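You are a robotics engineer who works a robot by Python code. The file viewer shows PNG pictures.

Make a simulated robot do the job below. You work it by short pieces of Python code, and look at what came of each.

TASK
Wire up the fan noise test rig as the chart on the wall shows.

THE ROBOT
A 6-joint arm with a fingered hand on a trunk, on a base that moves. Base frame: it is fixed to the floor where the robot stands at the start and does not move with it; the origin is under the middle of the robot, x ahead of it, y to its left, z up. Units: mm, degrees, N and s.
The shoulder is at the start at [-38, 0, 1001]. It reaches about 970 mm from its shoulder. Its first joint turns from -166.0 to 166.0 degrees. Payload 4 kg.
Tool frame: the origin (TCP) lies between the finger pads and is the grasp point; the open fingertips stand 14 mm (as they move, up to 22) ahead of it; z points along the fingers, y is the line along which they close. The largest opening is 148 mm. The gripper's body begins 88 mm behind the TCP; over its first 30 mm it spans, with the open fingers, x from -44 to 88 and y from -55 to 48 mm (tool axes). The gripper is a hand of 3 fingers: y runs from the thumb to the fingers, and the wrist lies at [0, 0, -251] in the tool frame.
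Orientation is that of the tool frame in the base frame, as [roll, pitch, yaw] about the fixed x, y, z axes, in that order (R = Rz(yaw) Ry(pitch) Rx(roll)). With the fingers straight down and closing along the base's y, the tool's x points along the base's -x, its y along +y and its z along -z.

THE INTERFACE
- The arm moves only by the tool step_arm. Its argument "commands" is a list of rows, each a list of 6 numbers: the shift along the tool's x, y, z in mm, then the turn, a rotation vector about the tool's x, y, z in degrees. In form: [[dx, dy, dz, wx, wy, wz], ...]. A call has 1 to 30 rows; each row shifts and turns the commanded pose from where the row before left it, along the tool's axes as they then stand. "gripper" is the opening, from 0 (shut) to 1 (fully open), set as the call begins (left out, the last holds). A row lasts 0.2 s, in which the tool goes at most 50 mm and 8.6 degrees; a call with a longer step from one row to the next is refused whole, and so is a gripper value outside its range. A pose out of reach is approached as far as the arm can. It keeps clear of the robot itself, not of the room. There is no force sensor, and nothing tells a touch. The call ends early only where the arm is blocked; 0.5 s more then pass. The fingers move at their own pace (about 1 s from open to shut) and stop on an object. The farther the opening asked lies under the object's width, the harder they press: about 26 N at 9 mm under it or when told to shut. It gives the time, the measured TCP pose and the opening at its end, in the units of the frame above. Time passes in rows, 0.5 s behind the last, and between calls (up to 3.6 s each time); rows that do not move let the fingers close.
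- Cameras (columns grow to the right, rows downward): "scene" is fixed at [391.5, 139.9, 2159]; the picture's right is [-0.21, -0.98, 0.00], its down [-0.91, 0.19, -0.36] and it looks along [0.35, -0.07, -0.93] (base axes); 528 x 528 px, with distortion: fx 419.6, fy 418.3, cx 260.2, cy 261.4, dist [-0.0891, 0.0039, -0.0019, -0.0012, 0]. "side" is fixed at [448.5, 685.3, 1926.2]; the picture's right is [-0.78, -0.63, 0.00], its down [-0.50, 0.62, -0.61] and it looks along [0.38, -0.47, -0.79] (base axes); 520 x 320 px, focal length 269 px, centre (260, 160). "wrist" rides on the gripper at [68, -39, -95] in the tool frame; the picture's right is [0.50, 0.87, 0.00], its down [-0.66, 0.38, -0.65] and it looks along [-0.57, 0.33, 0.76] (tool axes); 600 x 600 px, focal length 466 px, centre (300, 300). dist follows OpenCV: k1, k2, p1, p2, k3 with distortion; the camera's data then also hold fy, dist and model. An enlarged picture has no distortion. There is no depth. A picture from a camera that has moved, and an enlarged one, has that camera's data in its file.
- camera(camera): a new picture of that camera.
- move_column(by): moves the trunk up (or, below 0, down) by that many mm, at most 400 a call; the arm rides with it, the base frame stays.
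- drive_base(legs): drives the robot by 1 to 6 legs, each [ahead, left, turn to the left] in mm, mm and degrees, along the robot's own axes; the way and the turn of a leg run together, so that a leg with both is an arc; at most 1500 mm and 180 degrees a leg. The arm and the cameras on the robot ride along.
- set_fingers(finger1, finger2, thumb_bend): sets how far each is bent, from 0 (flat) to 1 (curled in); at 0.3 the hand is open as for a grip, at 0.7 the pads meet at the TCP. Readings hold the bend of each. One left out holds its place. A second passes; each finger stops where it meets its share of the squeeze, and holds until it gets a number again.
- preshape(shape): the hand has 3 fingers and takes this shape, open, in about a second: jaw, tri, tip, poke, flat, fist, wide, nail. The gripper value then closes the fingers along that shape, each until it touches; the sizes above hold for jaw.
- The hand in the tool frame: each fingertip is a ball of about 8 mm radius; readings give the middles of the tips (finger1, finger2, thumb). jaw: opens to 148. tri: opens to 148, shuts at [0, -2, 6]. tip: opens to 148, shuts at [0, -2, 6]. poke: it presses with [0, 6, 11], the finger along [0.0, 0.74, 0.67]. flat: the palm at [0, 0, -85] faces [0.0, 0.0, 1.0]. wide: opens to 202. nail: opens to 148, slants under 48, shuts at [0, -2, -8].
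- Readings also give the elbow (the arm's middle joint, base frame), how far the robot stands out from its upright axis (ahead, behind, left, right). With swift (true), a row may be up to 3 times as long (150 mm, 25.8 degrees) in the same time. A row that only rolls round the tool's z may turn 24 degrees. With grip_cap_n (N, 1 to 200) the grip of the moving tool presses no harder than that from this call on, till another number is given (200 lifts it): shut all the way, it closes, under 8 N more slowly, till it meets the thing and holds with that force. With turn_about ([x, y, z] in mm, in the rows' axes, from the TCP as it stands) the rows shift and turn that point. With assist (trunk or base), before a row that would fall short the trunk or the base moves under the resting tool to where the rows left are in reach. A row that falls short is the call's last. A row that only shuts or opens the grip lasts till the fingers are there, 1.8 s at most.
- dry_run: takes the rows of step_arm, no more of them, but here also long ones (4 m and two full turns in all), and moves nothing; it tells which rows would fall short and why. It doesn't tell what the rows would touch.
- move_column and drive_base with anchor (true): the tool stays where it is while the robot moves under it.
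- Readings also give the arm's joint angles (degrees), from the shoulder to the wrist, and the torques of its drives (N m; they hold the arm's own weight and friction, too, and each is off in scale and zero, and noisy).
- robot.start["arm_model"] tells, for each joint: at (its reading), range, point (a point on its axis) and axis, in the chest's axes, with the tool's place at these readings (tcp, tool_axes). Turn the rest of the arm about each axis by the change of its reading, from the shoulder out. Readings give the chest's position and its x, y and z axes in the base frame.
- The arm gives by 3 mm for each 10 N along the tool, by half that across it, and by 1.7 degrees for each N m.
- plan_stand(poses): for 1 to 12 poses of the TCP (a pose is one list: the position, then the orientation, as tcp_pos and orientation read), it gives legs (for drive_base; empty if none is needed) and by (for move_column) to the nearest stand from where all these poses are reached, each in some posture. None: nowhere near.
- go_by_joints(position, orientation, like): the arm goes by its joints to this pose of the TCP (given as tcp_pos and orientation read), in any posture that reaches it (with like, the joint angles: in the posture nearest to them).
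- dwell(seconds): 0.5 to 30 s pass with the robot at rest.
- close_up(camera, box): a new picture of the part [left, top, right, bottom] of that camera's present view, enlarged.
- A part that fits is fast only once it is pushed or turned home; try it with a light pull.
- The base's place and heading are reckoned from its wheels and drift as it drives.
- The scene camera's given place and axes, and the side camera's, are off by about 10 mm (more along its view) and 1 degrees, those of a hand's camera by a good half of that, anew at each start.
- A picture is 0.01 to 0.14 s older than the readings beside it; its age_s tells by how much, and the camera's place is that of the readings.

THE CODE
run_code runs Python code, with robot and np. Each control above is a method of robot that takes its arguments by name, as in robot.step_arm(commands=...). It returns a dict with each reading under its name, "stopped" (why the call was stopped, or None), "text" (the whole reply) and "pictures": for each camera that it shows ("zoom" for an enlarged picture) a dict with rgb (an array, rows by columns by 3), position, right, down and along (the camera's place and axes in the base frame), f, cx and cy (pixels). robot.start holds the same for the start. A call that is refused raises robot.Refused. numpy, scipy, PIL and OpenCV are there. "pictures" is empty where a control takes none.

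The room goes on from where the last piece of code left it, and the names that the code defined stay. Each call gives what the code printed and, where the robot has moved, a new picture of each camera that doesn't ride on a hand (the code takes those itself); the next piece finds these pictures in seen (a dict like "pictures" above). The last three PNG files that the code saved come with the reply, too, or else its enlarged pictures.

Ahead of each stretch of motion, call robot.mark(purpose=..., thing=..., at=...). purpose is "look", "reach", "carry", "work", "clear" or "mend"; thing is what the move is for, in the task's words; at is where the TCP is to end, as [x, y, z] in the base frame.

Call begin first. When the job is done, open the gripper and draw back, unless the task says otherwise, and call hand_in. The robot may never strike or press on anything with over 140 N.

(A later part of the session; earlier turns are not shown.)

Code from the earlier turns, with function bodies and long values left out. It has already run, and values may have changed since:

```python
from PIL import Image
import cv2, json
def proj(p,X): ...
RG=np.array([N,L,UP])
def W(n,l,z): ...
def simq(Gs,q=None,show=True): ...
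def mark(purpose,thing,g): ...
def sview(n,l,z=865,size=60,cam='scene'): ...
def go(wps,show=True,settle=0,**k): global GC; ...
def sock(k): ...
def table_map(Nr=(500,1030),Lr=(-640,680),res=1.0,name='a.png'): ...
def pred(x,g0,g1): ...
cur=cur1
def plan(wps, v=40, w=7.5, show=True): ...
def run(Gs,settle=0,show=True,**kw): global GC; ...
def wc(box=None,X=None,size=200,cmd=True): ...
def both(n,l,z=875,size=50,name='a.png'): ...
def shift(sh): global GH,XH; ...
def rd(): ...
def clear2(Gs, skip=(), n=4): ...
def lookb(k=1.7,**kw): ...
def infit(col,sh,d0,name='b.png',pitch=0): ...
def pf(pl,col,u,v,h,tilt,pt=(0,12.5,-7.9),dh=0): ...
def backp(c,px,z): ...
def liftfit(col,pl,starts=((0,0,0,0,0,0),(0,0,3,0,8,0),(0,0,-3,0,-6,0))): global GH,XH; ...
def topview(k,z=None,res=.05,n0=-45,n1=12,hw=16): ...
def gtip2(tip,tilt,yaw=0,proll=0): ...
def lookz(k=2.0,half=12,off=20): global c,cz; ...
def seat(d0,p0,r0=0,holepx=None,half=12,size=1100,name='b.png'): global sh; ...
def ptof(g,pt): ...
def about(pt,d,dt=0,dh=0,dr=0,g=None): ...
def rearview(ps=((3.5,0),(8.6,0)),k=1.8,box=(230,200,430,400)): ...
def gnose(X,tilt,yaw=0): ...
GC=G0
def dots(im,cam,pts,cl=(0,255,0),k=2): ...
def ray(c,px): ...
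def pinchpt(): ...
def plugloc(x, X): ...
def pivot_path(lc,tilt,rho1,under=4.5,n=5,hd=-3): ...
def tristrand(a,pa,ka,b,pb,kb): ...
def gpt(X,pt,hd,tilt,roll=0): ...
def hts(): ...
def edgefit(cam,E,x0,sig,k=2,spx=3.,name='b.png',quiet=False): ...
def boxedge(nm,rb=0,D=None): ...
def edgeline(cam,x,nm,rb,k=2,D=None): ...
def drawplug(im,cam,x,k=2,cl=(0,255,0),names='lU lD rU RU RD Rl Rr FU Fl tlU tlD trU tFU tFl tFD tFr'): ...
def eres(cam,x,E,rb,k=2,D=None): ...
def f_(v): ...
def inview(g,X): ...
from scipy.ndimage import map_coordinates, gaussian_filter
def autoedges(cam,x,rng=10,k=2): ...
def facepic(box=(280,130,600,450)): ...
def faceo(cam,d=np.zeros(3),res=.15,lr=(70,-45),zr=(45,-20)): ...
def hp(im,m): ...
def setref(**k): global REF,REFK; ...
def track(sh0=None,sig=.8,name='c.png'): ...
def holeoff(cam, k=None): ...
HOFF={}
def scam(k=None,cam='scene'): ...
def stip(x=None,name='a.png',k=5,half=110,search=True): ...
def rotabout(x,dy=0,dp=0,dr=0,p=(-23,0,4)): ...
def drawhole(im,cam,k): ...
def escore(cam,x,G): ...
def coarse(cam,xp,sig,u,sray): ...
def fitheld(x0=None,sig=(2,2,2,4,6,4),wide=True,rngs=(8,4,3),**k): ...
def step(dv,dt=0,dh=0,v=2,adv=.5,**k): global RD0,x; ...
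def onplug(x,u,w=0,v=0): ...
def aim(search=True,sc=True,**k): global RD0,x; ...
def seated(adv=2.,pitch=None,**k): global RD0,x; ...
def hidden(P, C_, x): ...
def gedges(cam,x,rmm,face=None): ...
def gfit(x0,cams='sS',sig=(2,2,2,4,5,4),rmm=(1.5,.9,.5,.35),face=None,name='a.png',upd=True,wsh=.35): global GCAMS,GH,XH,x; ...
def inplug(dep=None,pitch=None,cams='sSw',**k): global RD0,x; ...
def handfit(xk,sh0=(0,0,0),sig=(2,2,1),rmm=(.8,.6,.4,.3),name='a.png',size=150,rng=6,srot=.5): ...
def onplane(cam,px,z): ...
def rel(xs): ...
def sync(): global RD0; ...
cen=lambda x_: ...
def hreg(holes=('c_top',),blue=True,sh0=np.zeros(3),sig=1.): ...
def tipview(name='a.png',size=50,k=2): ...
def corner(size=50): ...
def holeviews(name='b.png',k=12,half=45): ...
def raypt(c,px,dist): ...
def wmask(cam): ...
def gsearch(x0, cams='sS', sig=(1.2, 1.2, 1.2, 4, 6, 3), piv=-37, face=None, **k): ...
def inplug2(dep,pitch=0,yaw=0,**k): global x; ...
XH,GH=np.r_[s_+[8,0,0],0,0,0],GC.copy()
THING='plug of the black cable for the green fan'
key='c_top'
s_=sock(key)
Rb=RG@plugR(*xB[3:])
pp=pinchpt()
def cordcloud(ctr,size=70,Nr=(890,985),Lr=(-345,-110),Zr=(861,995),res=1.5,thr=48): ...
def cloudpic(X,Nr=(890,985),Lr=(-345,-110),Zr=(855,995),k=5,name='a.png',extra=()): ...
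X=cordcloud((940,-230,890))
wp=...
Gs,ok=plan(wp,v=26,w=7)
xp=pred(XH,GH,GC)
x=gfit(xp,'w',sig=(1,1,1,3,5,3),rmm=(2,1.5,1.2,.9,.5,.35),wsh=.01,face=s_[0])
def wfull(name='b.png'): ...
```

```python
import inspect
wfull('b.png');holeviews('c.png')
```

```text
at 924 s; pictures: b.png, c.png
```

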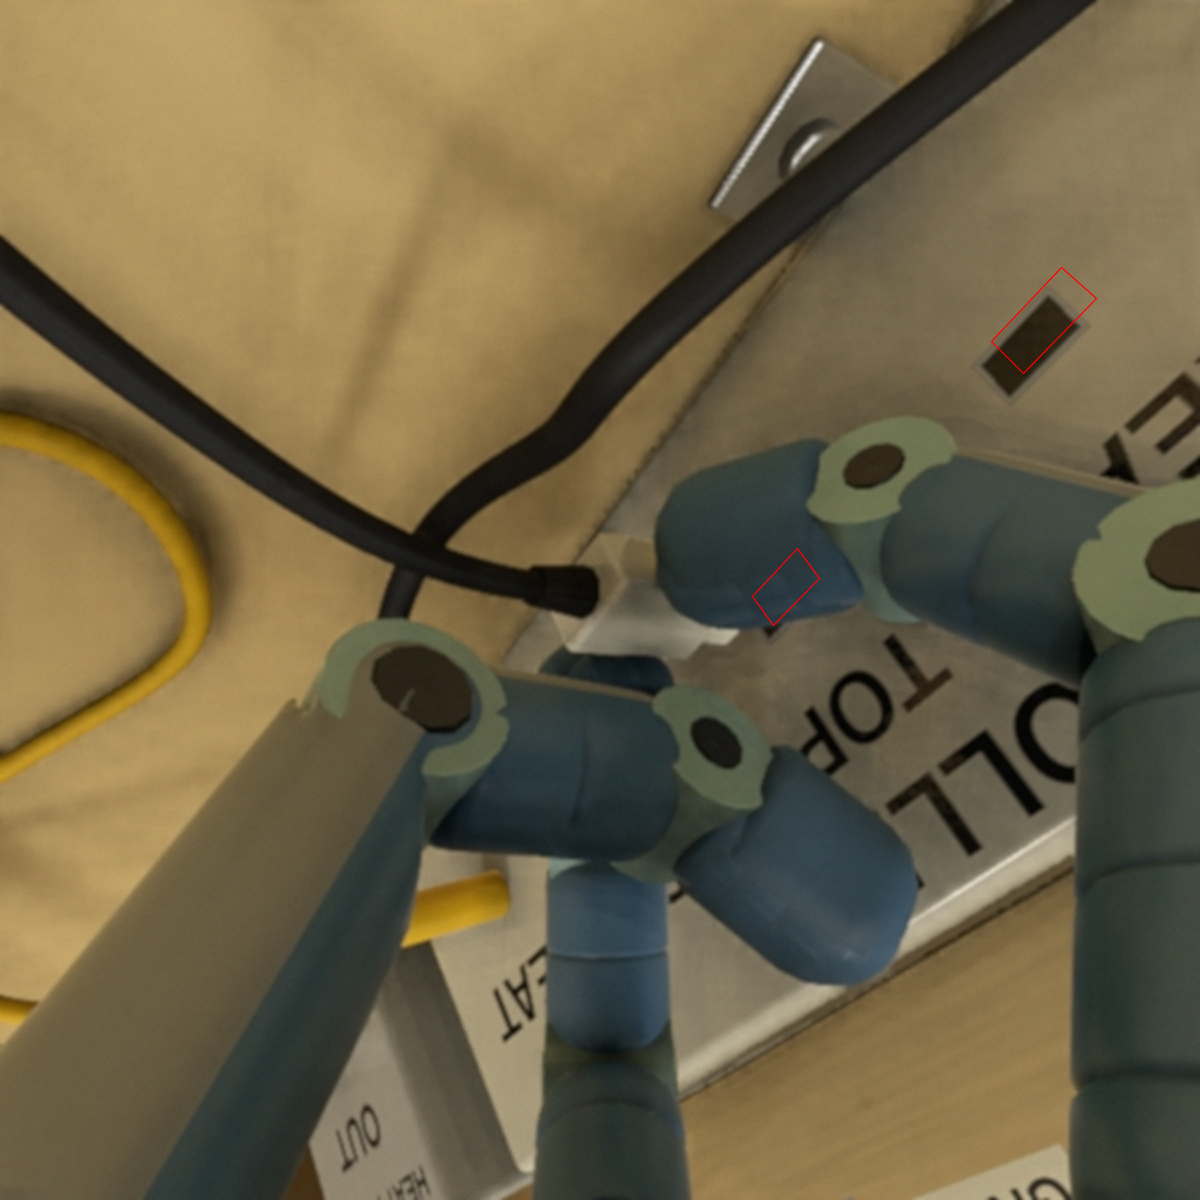

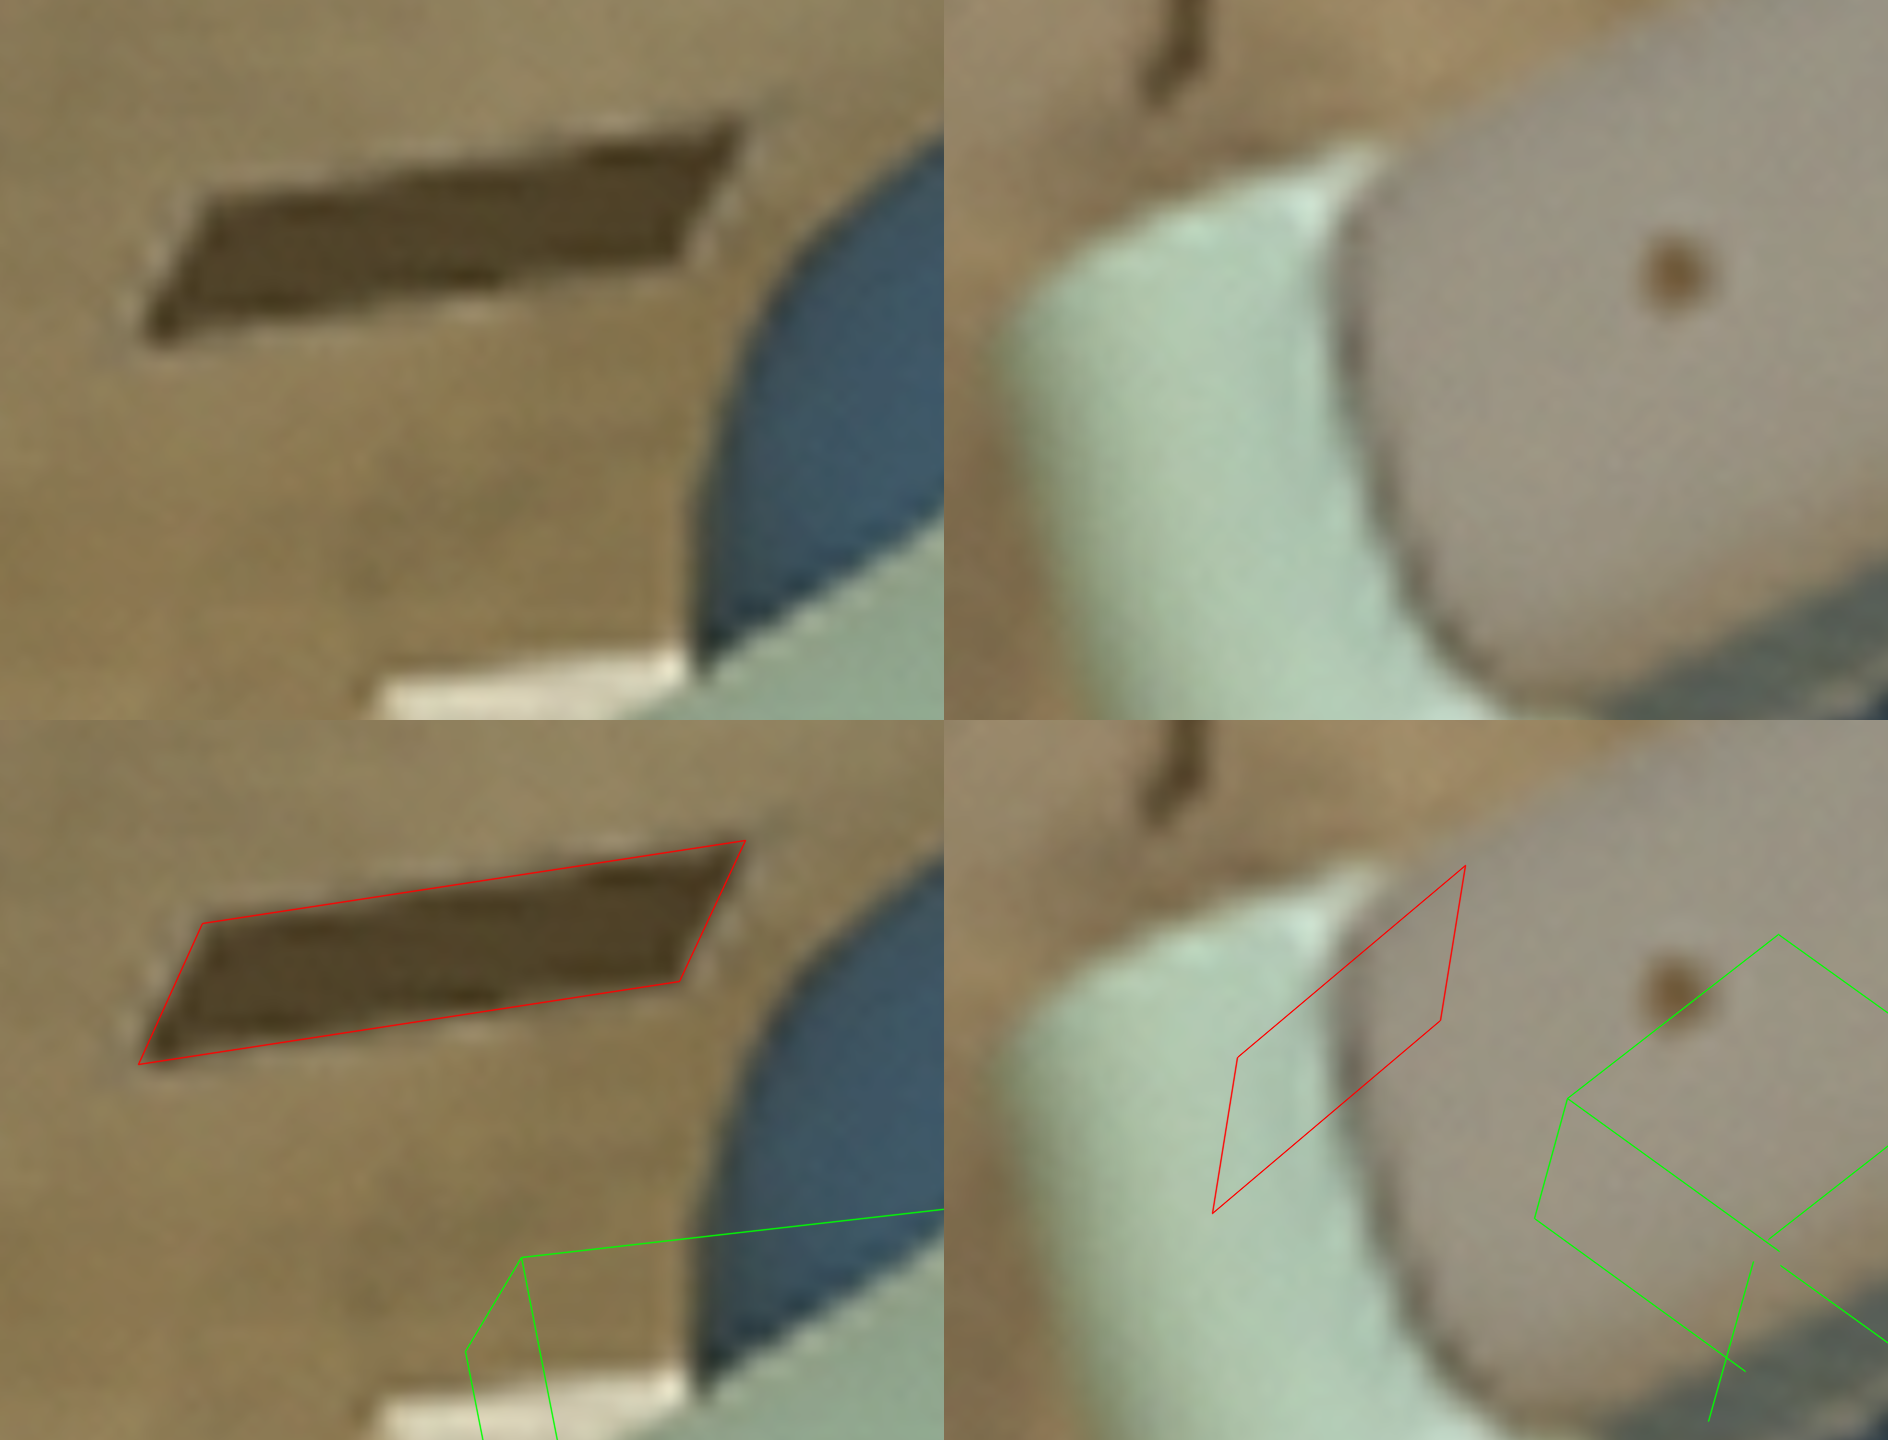

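```python
sh=hreg(holes=('c_rear',),blue=False,sig=2)
c_=sview(*s_,14,'scene');c_['cx']+=HOFF[key,'scene'][0];c_['cy']+=HOFF[key,'scene'][1];k=12
cx,cy=(proj(c_,W(*(s_+[-3,0,0])))*k).astype(int);h=45*k*2//3;w=45*k*7//8
obs=np.array([378+cx-w,684+cy-h])/k-(k-1)/2/k
xx=pred(XH,GH,GC);corner=onplug(xx,30,2.5,4.8)
p0=proj(c_,W(*corner));J=np.array([proj(c_,W(*(corner+d)))-p0 for d in np.eye(3)]).T
print('obs-pred px',obs-p0,'J',J)
cp=RG@wc(X=W(*s_),size=100)['position'];u=sock('c_rear')-cp;u/=np.linalg.norm(u);print('ray',u)
for t in (-3,-2,-1,0,1,2,3): print(t,sh+t*u,(obs-p0-J@(sh+t*u))/np.linalg.norm(J[:,1]))
tipview()
```

```text
c_rear [ 0.  -3.1  1.3] 0.94
hreg [-0.15  3.07 -1.21] chi 2.8
obs-pred px [-11.95  12.28] J [[-1.04 -4.12  0.91]
 [-3.73  0.63 -1.94]]
ray [ 0.9  -0.12 -0.42]
-3 [-2.84  3.44  0.06] [-0.19 -0.1 ]
-2 [-1.95  3.32 -0.36] [0.01 0.53]
-1 [-1.05  3.2  -0.79] [0.2  1.15]
0 [-0.15  3.07 -1.21] [0.4  1.78]
1 [ 0.75  2.95 -1.63] [0.59 2.4 ]
2 [ 1.64  2.83 -2.05] [0.79 3.03]
3 [ 2.54  2.71 -2.48] [0.99 3.65]
at 924 s; pictures: a.png
```

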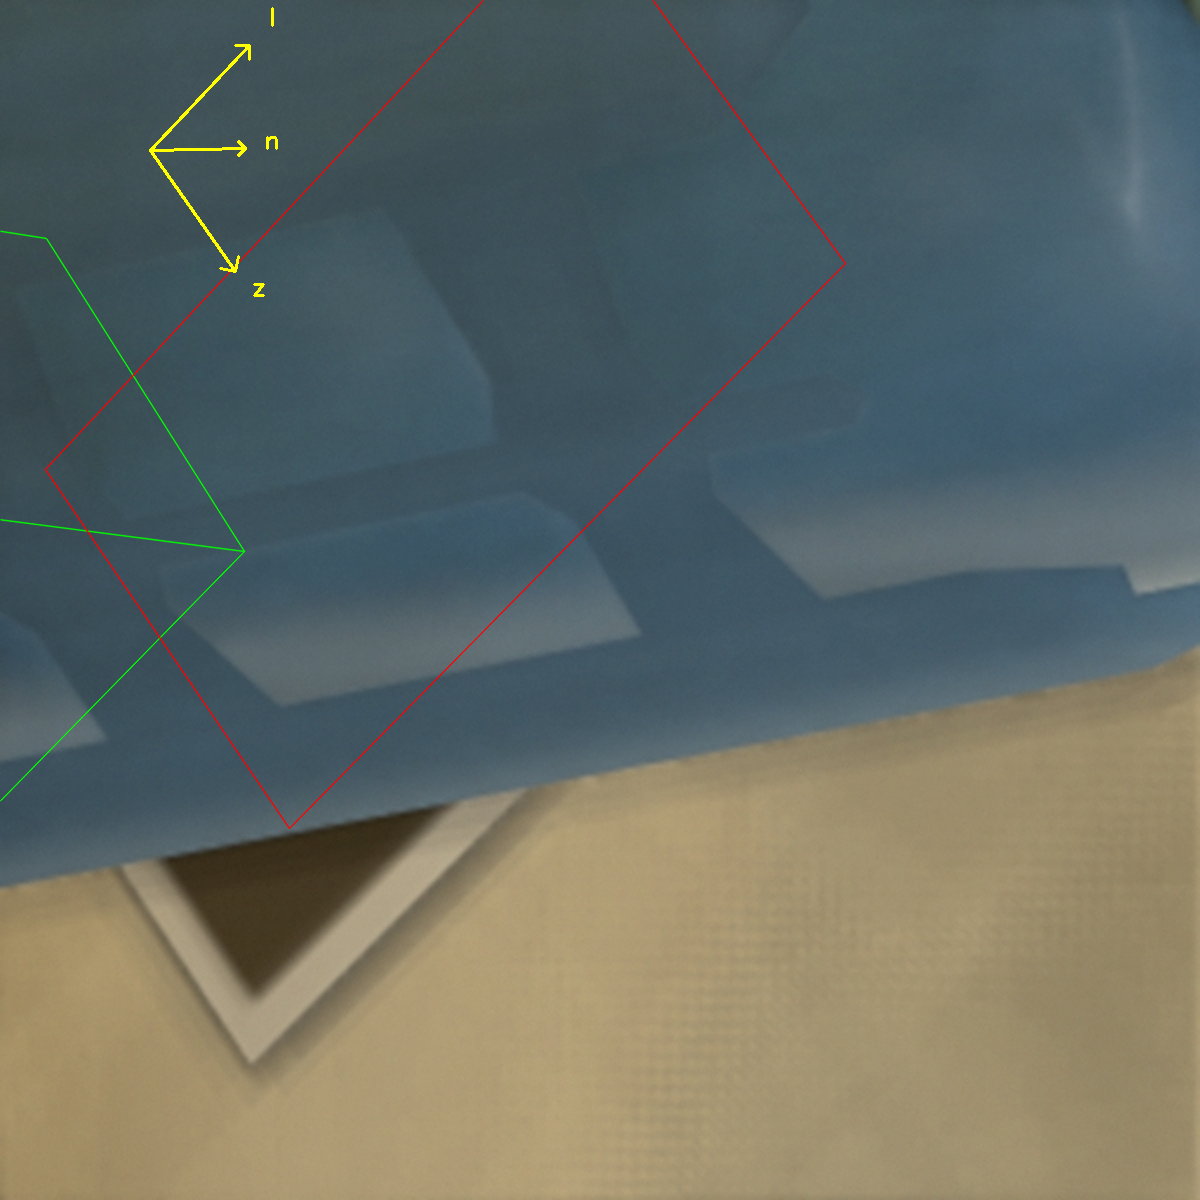

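```python
shift(np.array([-2.8,3.43,0.05]))
g=gtip2(s_+[-1.5,0,0],32,0,-.7);print(g,clear2([g])[:2])
mark('carry',THING,g)
go([g],cmd=True,v=25,settle=1)
x=gfit(pred(XH,GH,GC),'w',sig=(1,1,1,2,3,2),name='c.png',upd=False)
tipview();holeviews('b.png')
```

```text
[ 964.13 -279.56  903.82    3.11   32.     -1.5 ] [(5.6, 'device', 'f2dip'), (5.8, 'c_side', 'f2dip')]
t 924.7 g [ 963.05 -279.7   904.45    2.97   31.8    -1.6 ] err [-1.08 -0.15  0.63 -0.15 -0.2  -0.1 ] q [ 25.2  21.9  78.9  28.   40.7 -43.9] tips [[14.5, 7.0, -8.1], [-13.3, 5.3, -9.8]]
plug rel [-1.28 -0.42 -1.03] ypr [-0.36  3.35 -0.48] sd [0.39 0.38 0.37 0.3  0.27 0.59] n [36] wrist off [ 0.02 -0.04 -0.06]
at 925 s; pictures: scene, side, c.png, a.png, b.png
```

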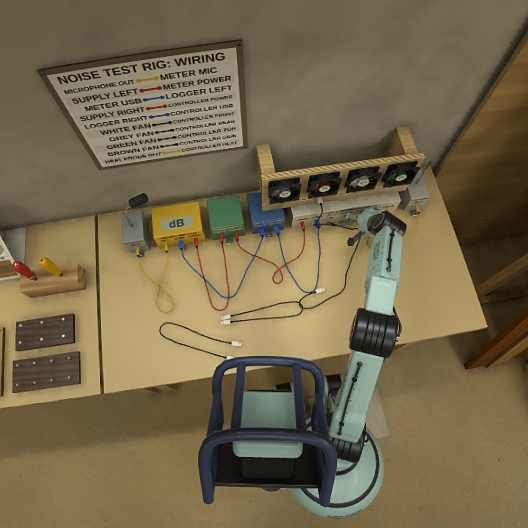

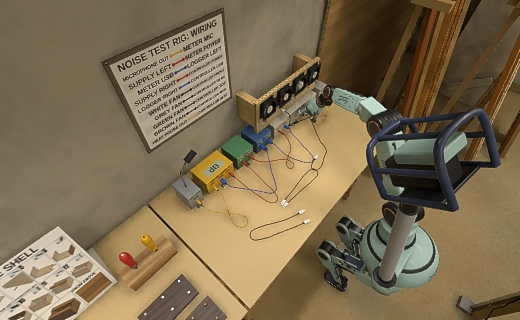

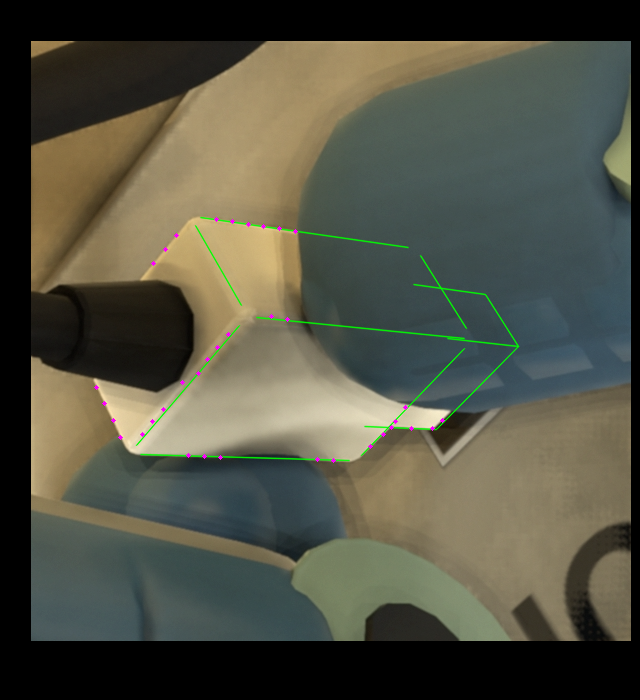

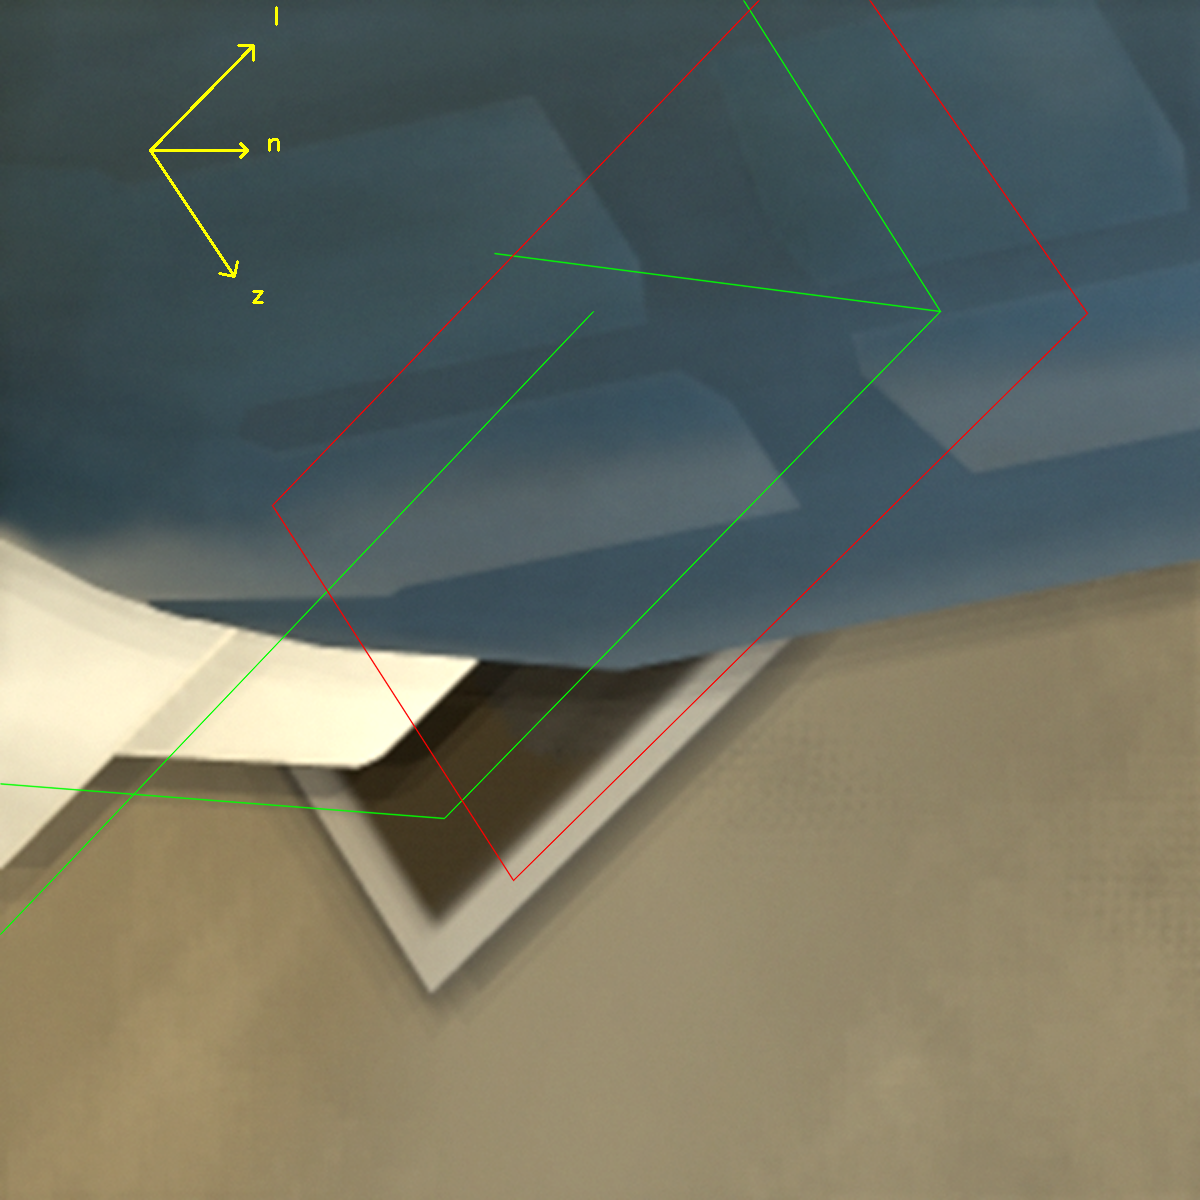

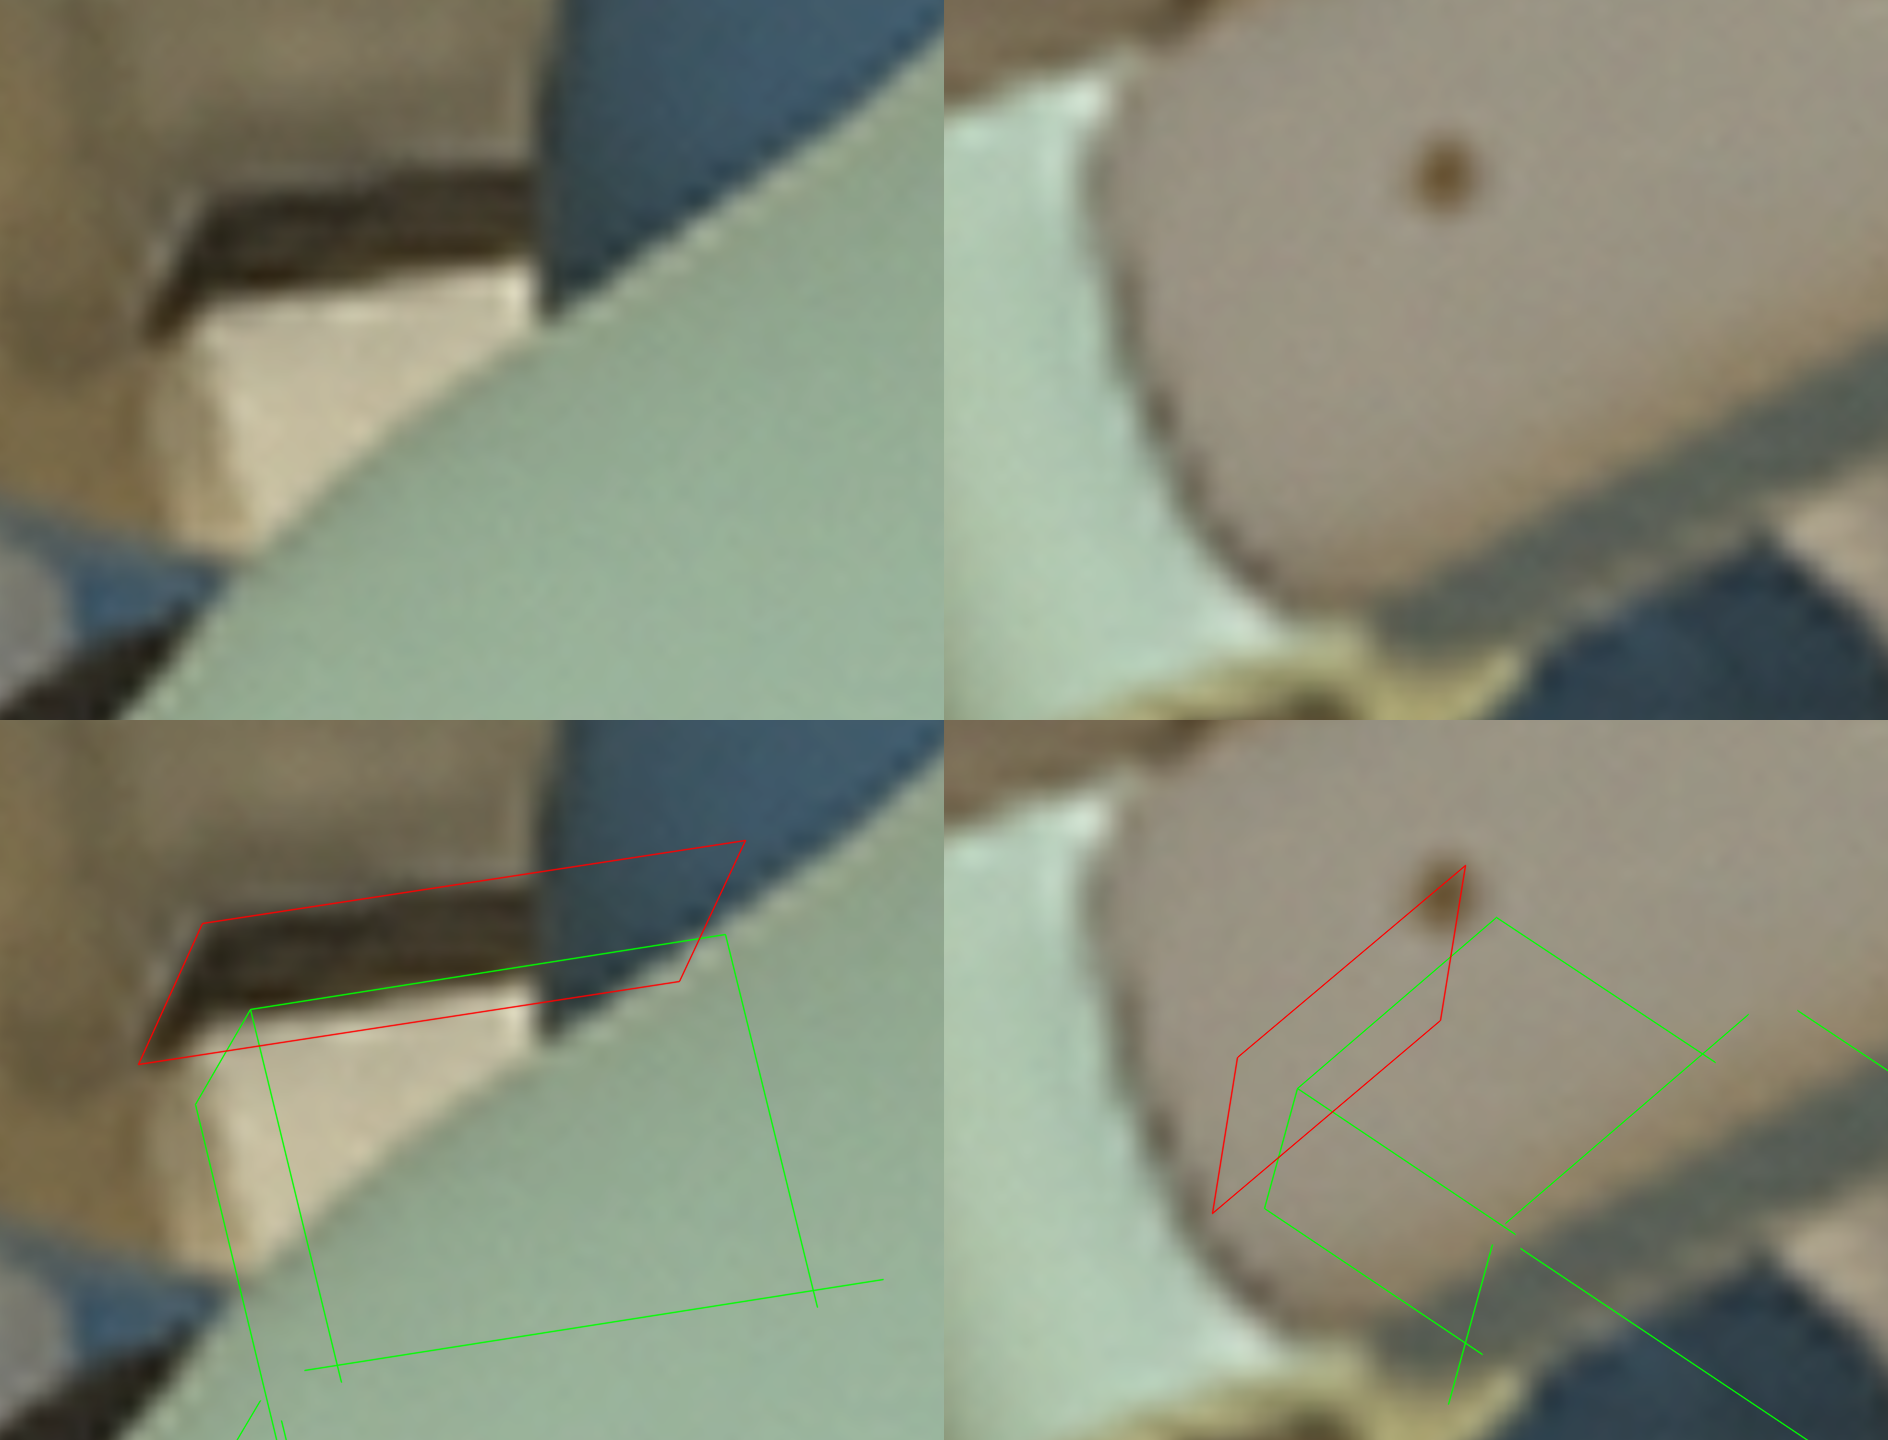

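```python
XH=np.r_[s_+[-1.5,.6,-.9],-.3,3.4,-.5];GH=GC.copy();G0=GC.copy()
run([G0+[.5,-.6,.85,0,0,0],G0+[1.5,-.6,.85,0,0,0],G0+[2.7,-.6,.85,0,0,0],G0+[3.9,-.6,.85,0,0,0]],settle=1)
x=gfit(pred(XH,GH,GC),'w',sig=(1,1,1,2,3,2),name='c.png',upd=False)
tipview();holeviews('b.png');print(pred(XH,GH,GC)[:3]-s_,cur['joint torques'])
```

```text
t 926.0 g [ 965.75 -281.76  905.45    2.97   31.9    -1.6 ] err [-2.29 -1.6   0.78 -0.15 -0.1  -0.1 ] q [ 25.2  22.4  77.9  27.7  41.  -43.6] tips [[13.8, 6.1, -9.6], [-13.4, 5.2, -10.4]]
plug rel [ 1.73 -0.89 -0.53] ypr [-0.4   2.77 -0.55] sd [0.41 0.4  0.36 0.29 0.24 0.58] n [34] wrist off [-0.07 -0.08 -0.04]
[ 2.4  -0.   -0.05] [2.76, -20.57, 0.68, -7.69, 0.47, -0.8, 0.04]
at 926 s; pictures: scene, side, c.png, a.png, b.png
```

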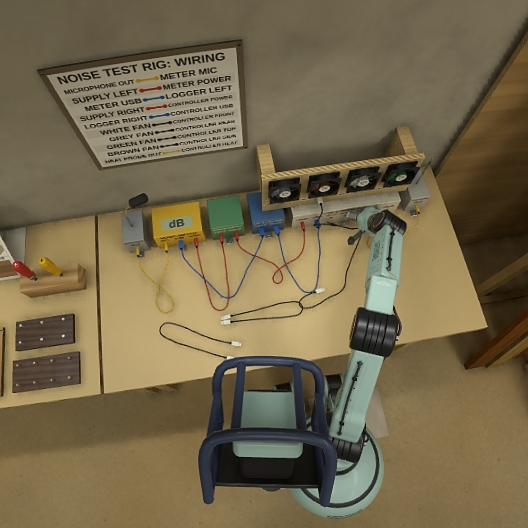

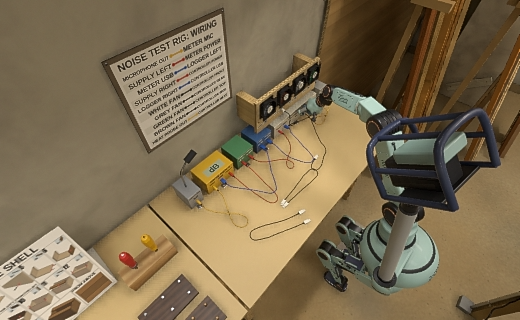

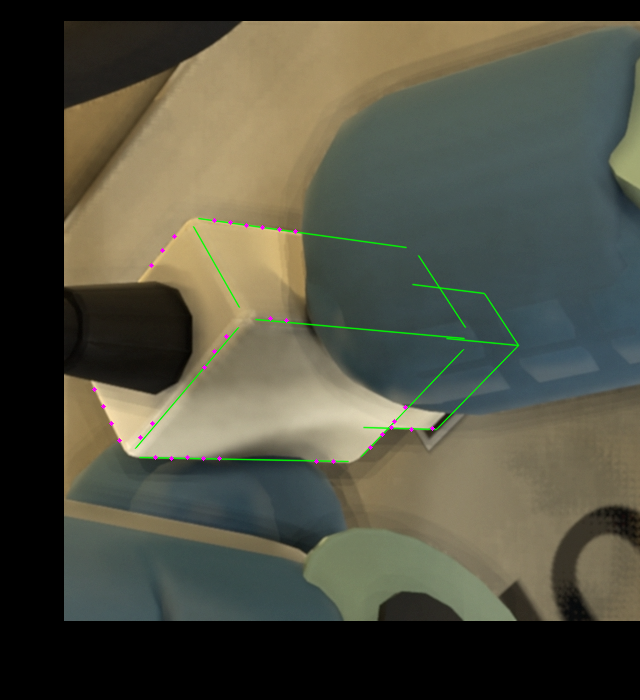

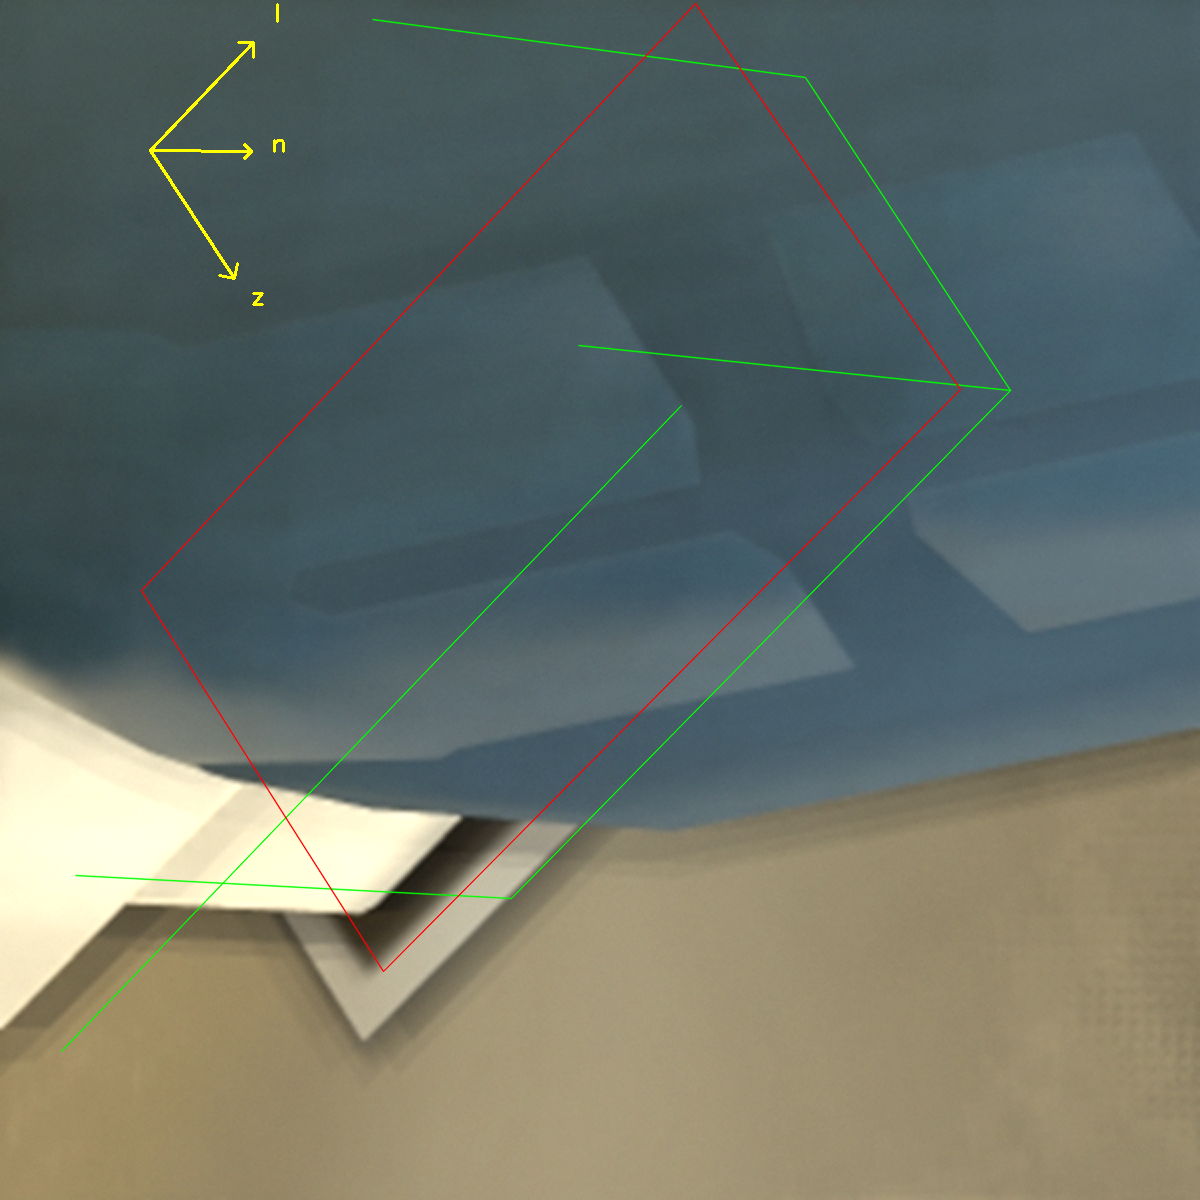

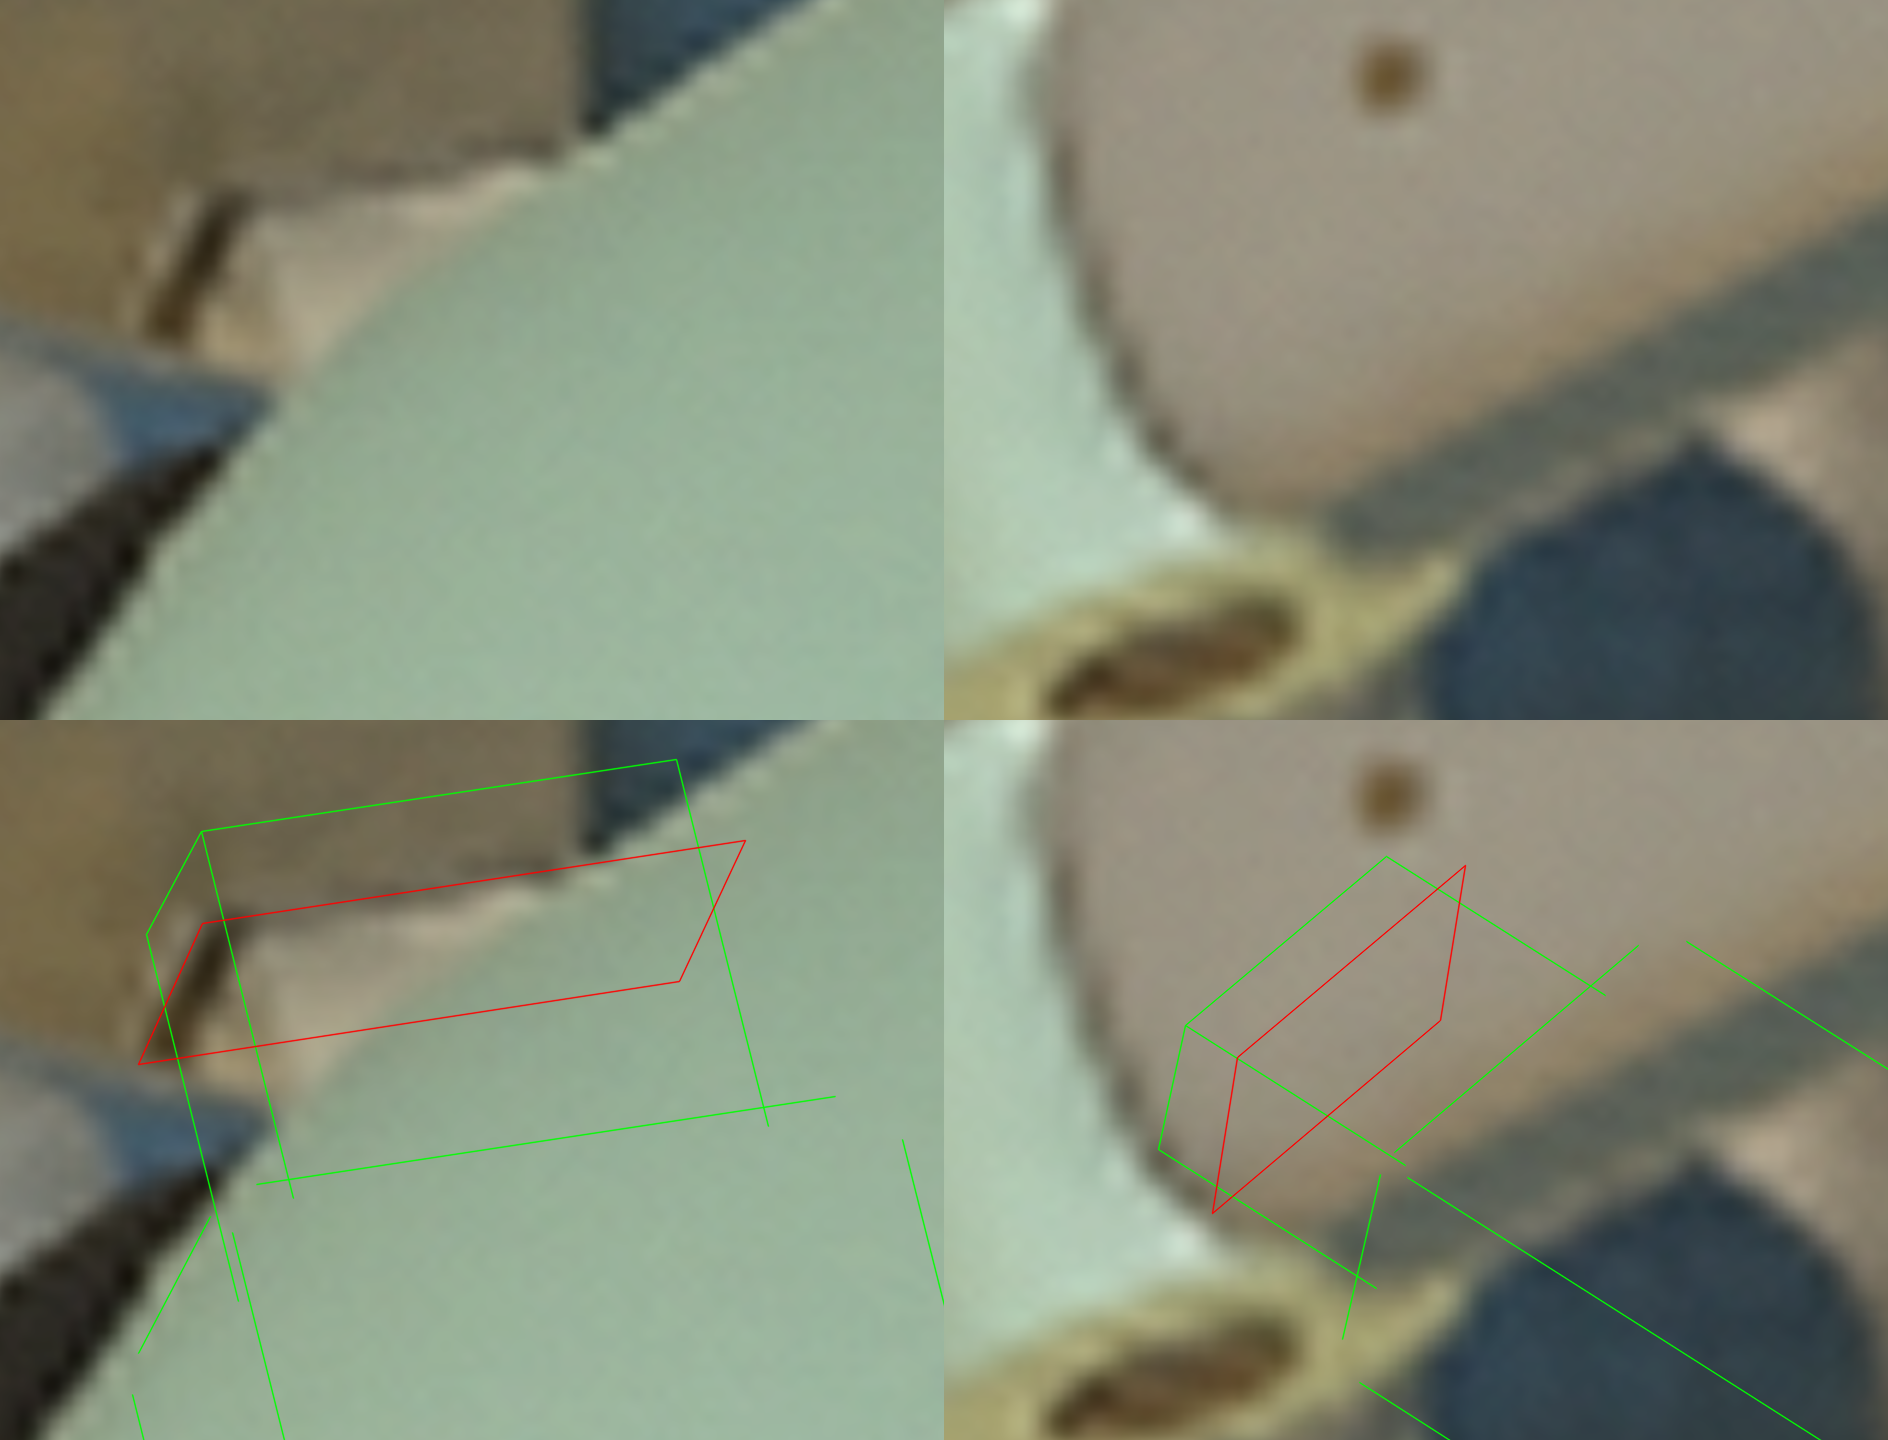

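```python
G0=GC.copy()
run([G0+[1,0,0,0,0,0],G0+[2,0,0,0,0,0]],settle=1)
x=gfit(np.r_[s_+[3,-.9,-.5],-.4,2.8,-.5],'w',sig=(1,1,1,2,3,2),name='c.png',upd=False)
tipview();print(pred(XH,GH,GC)[:3]-s_,cur['joint torques'])
```

```text
t 926.7 g [ 966.86 -281.9   904.45    2.97   31.9    -1.6 ] err [-3.18 -1.75 -0.22 -0.15 -0.1  -0.1 ] q [ 25.1  22.6  77.5  27.6  41.2 -43.4] tips [[15.5, 6.3, -8.7], [-12.1, 5.7, -11.0]]
plug rel [ 2.48 -0.87 -0.12] ypr [-0.82  4.02  0.09] sd [0.39 0.37 0.35 0.28 0.21 0.51] n [35] wrist off [-0.06  0.02  0.01]
[ 4.4   0.   -0.05] [3.15, -20.81, 0.48, -7.53, 0.53, -0.91, 0.07]
at 927 s; pictures: scene, side, c.png, a.png
```

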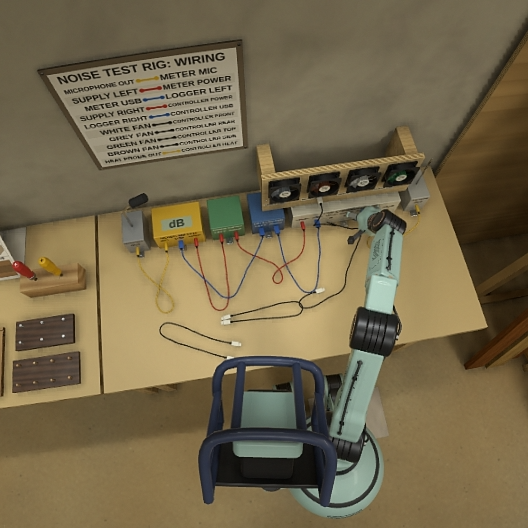

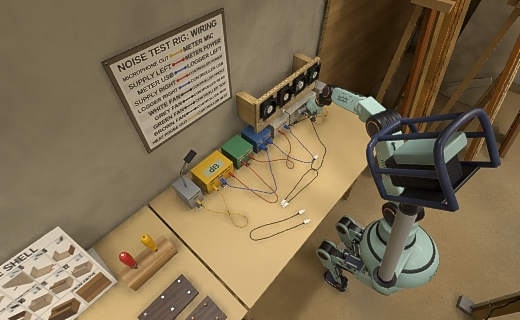

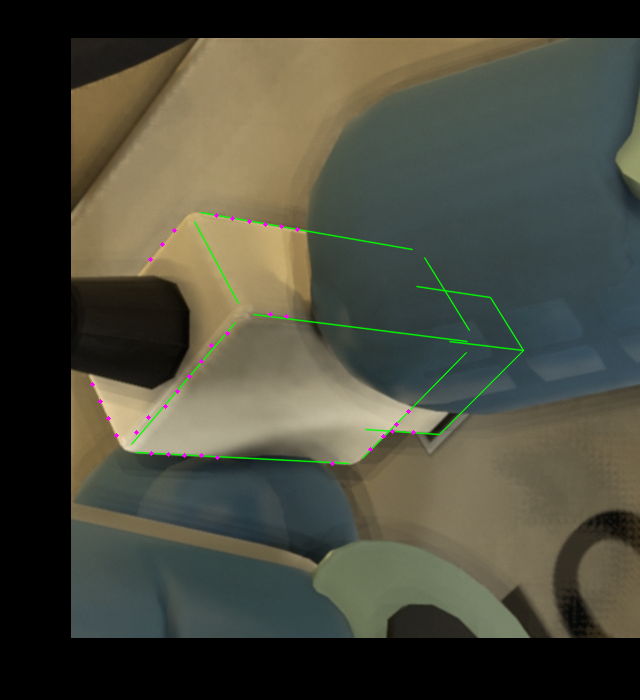

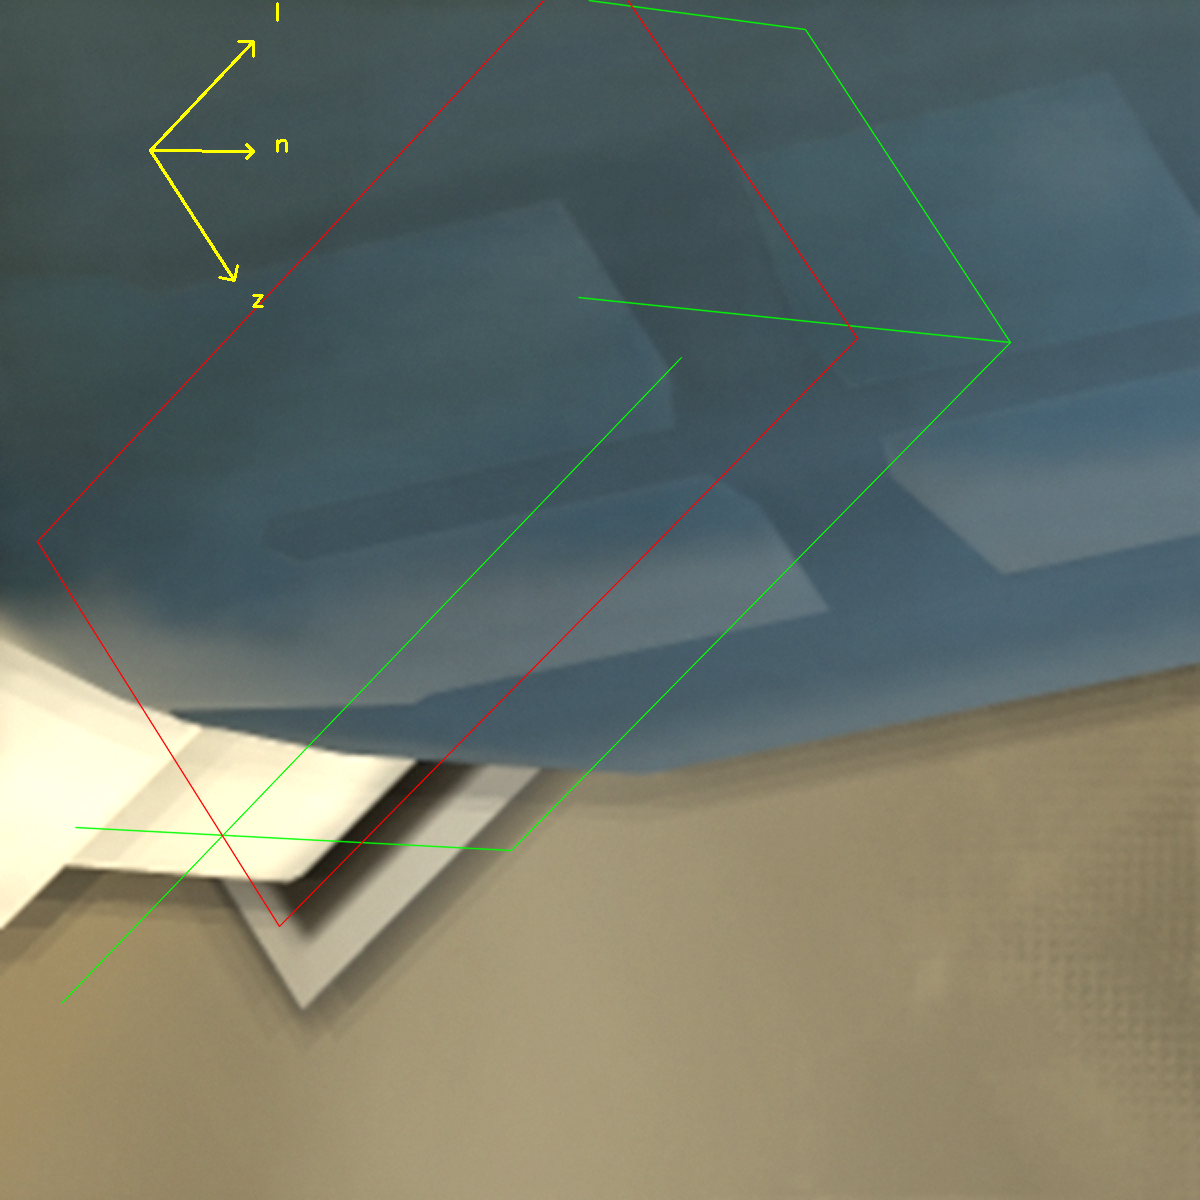

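```python
import linecache
fn=inspect.getsourcefile(tipview) or tipview.__code__.co_filename;print(fn)
ks=[k for k in linecache.cache if k.startswith(fn[:5])];print(len(ks),ks[-5:])
holeviews('b.png')
```

```text
code558
108 ['code592', 'code593', 'code594', 'code595', 'code596']
at 927 s; pictures: b.png
```

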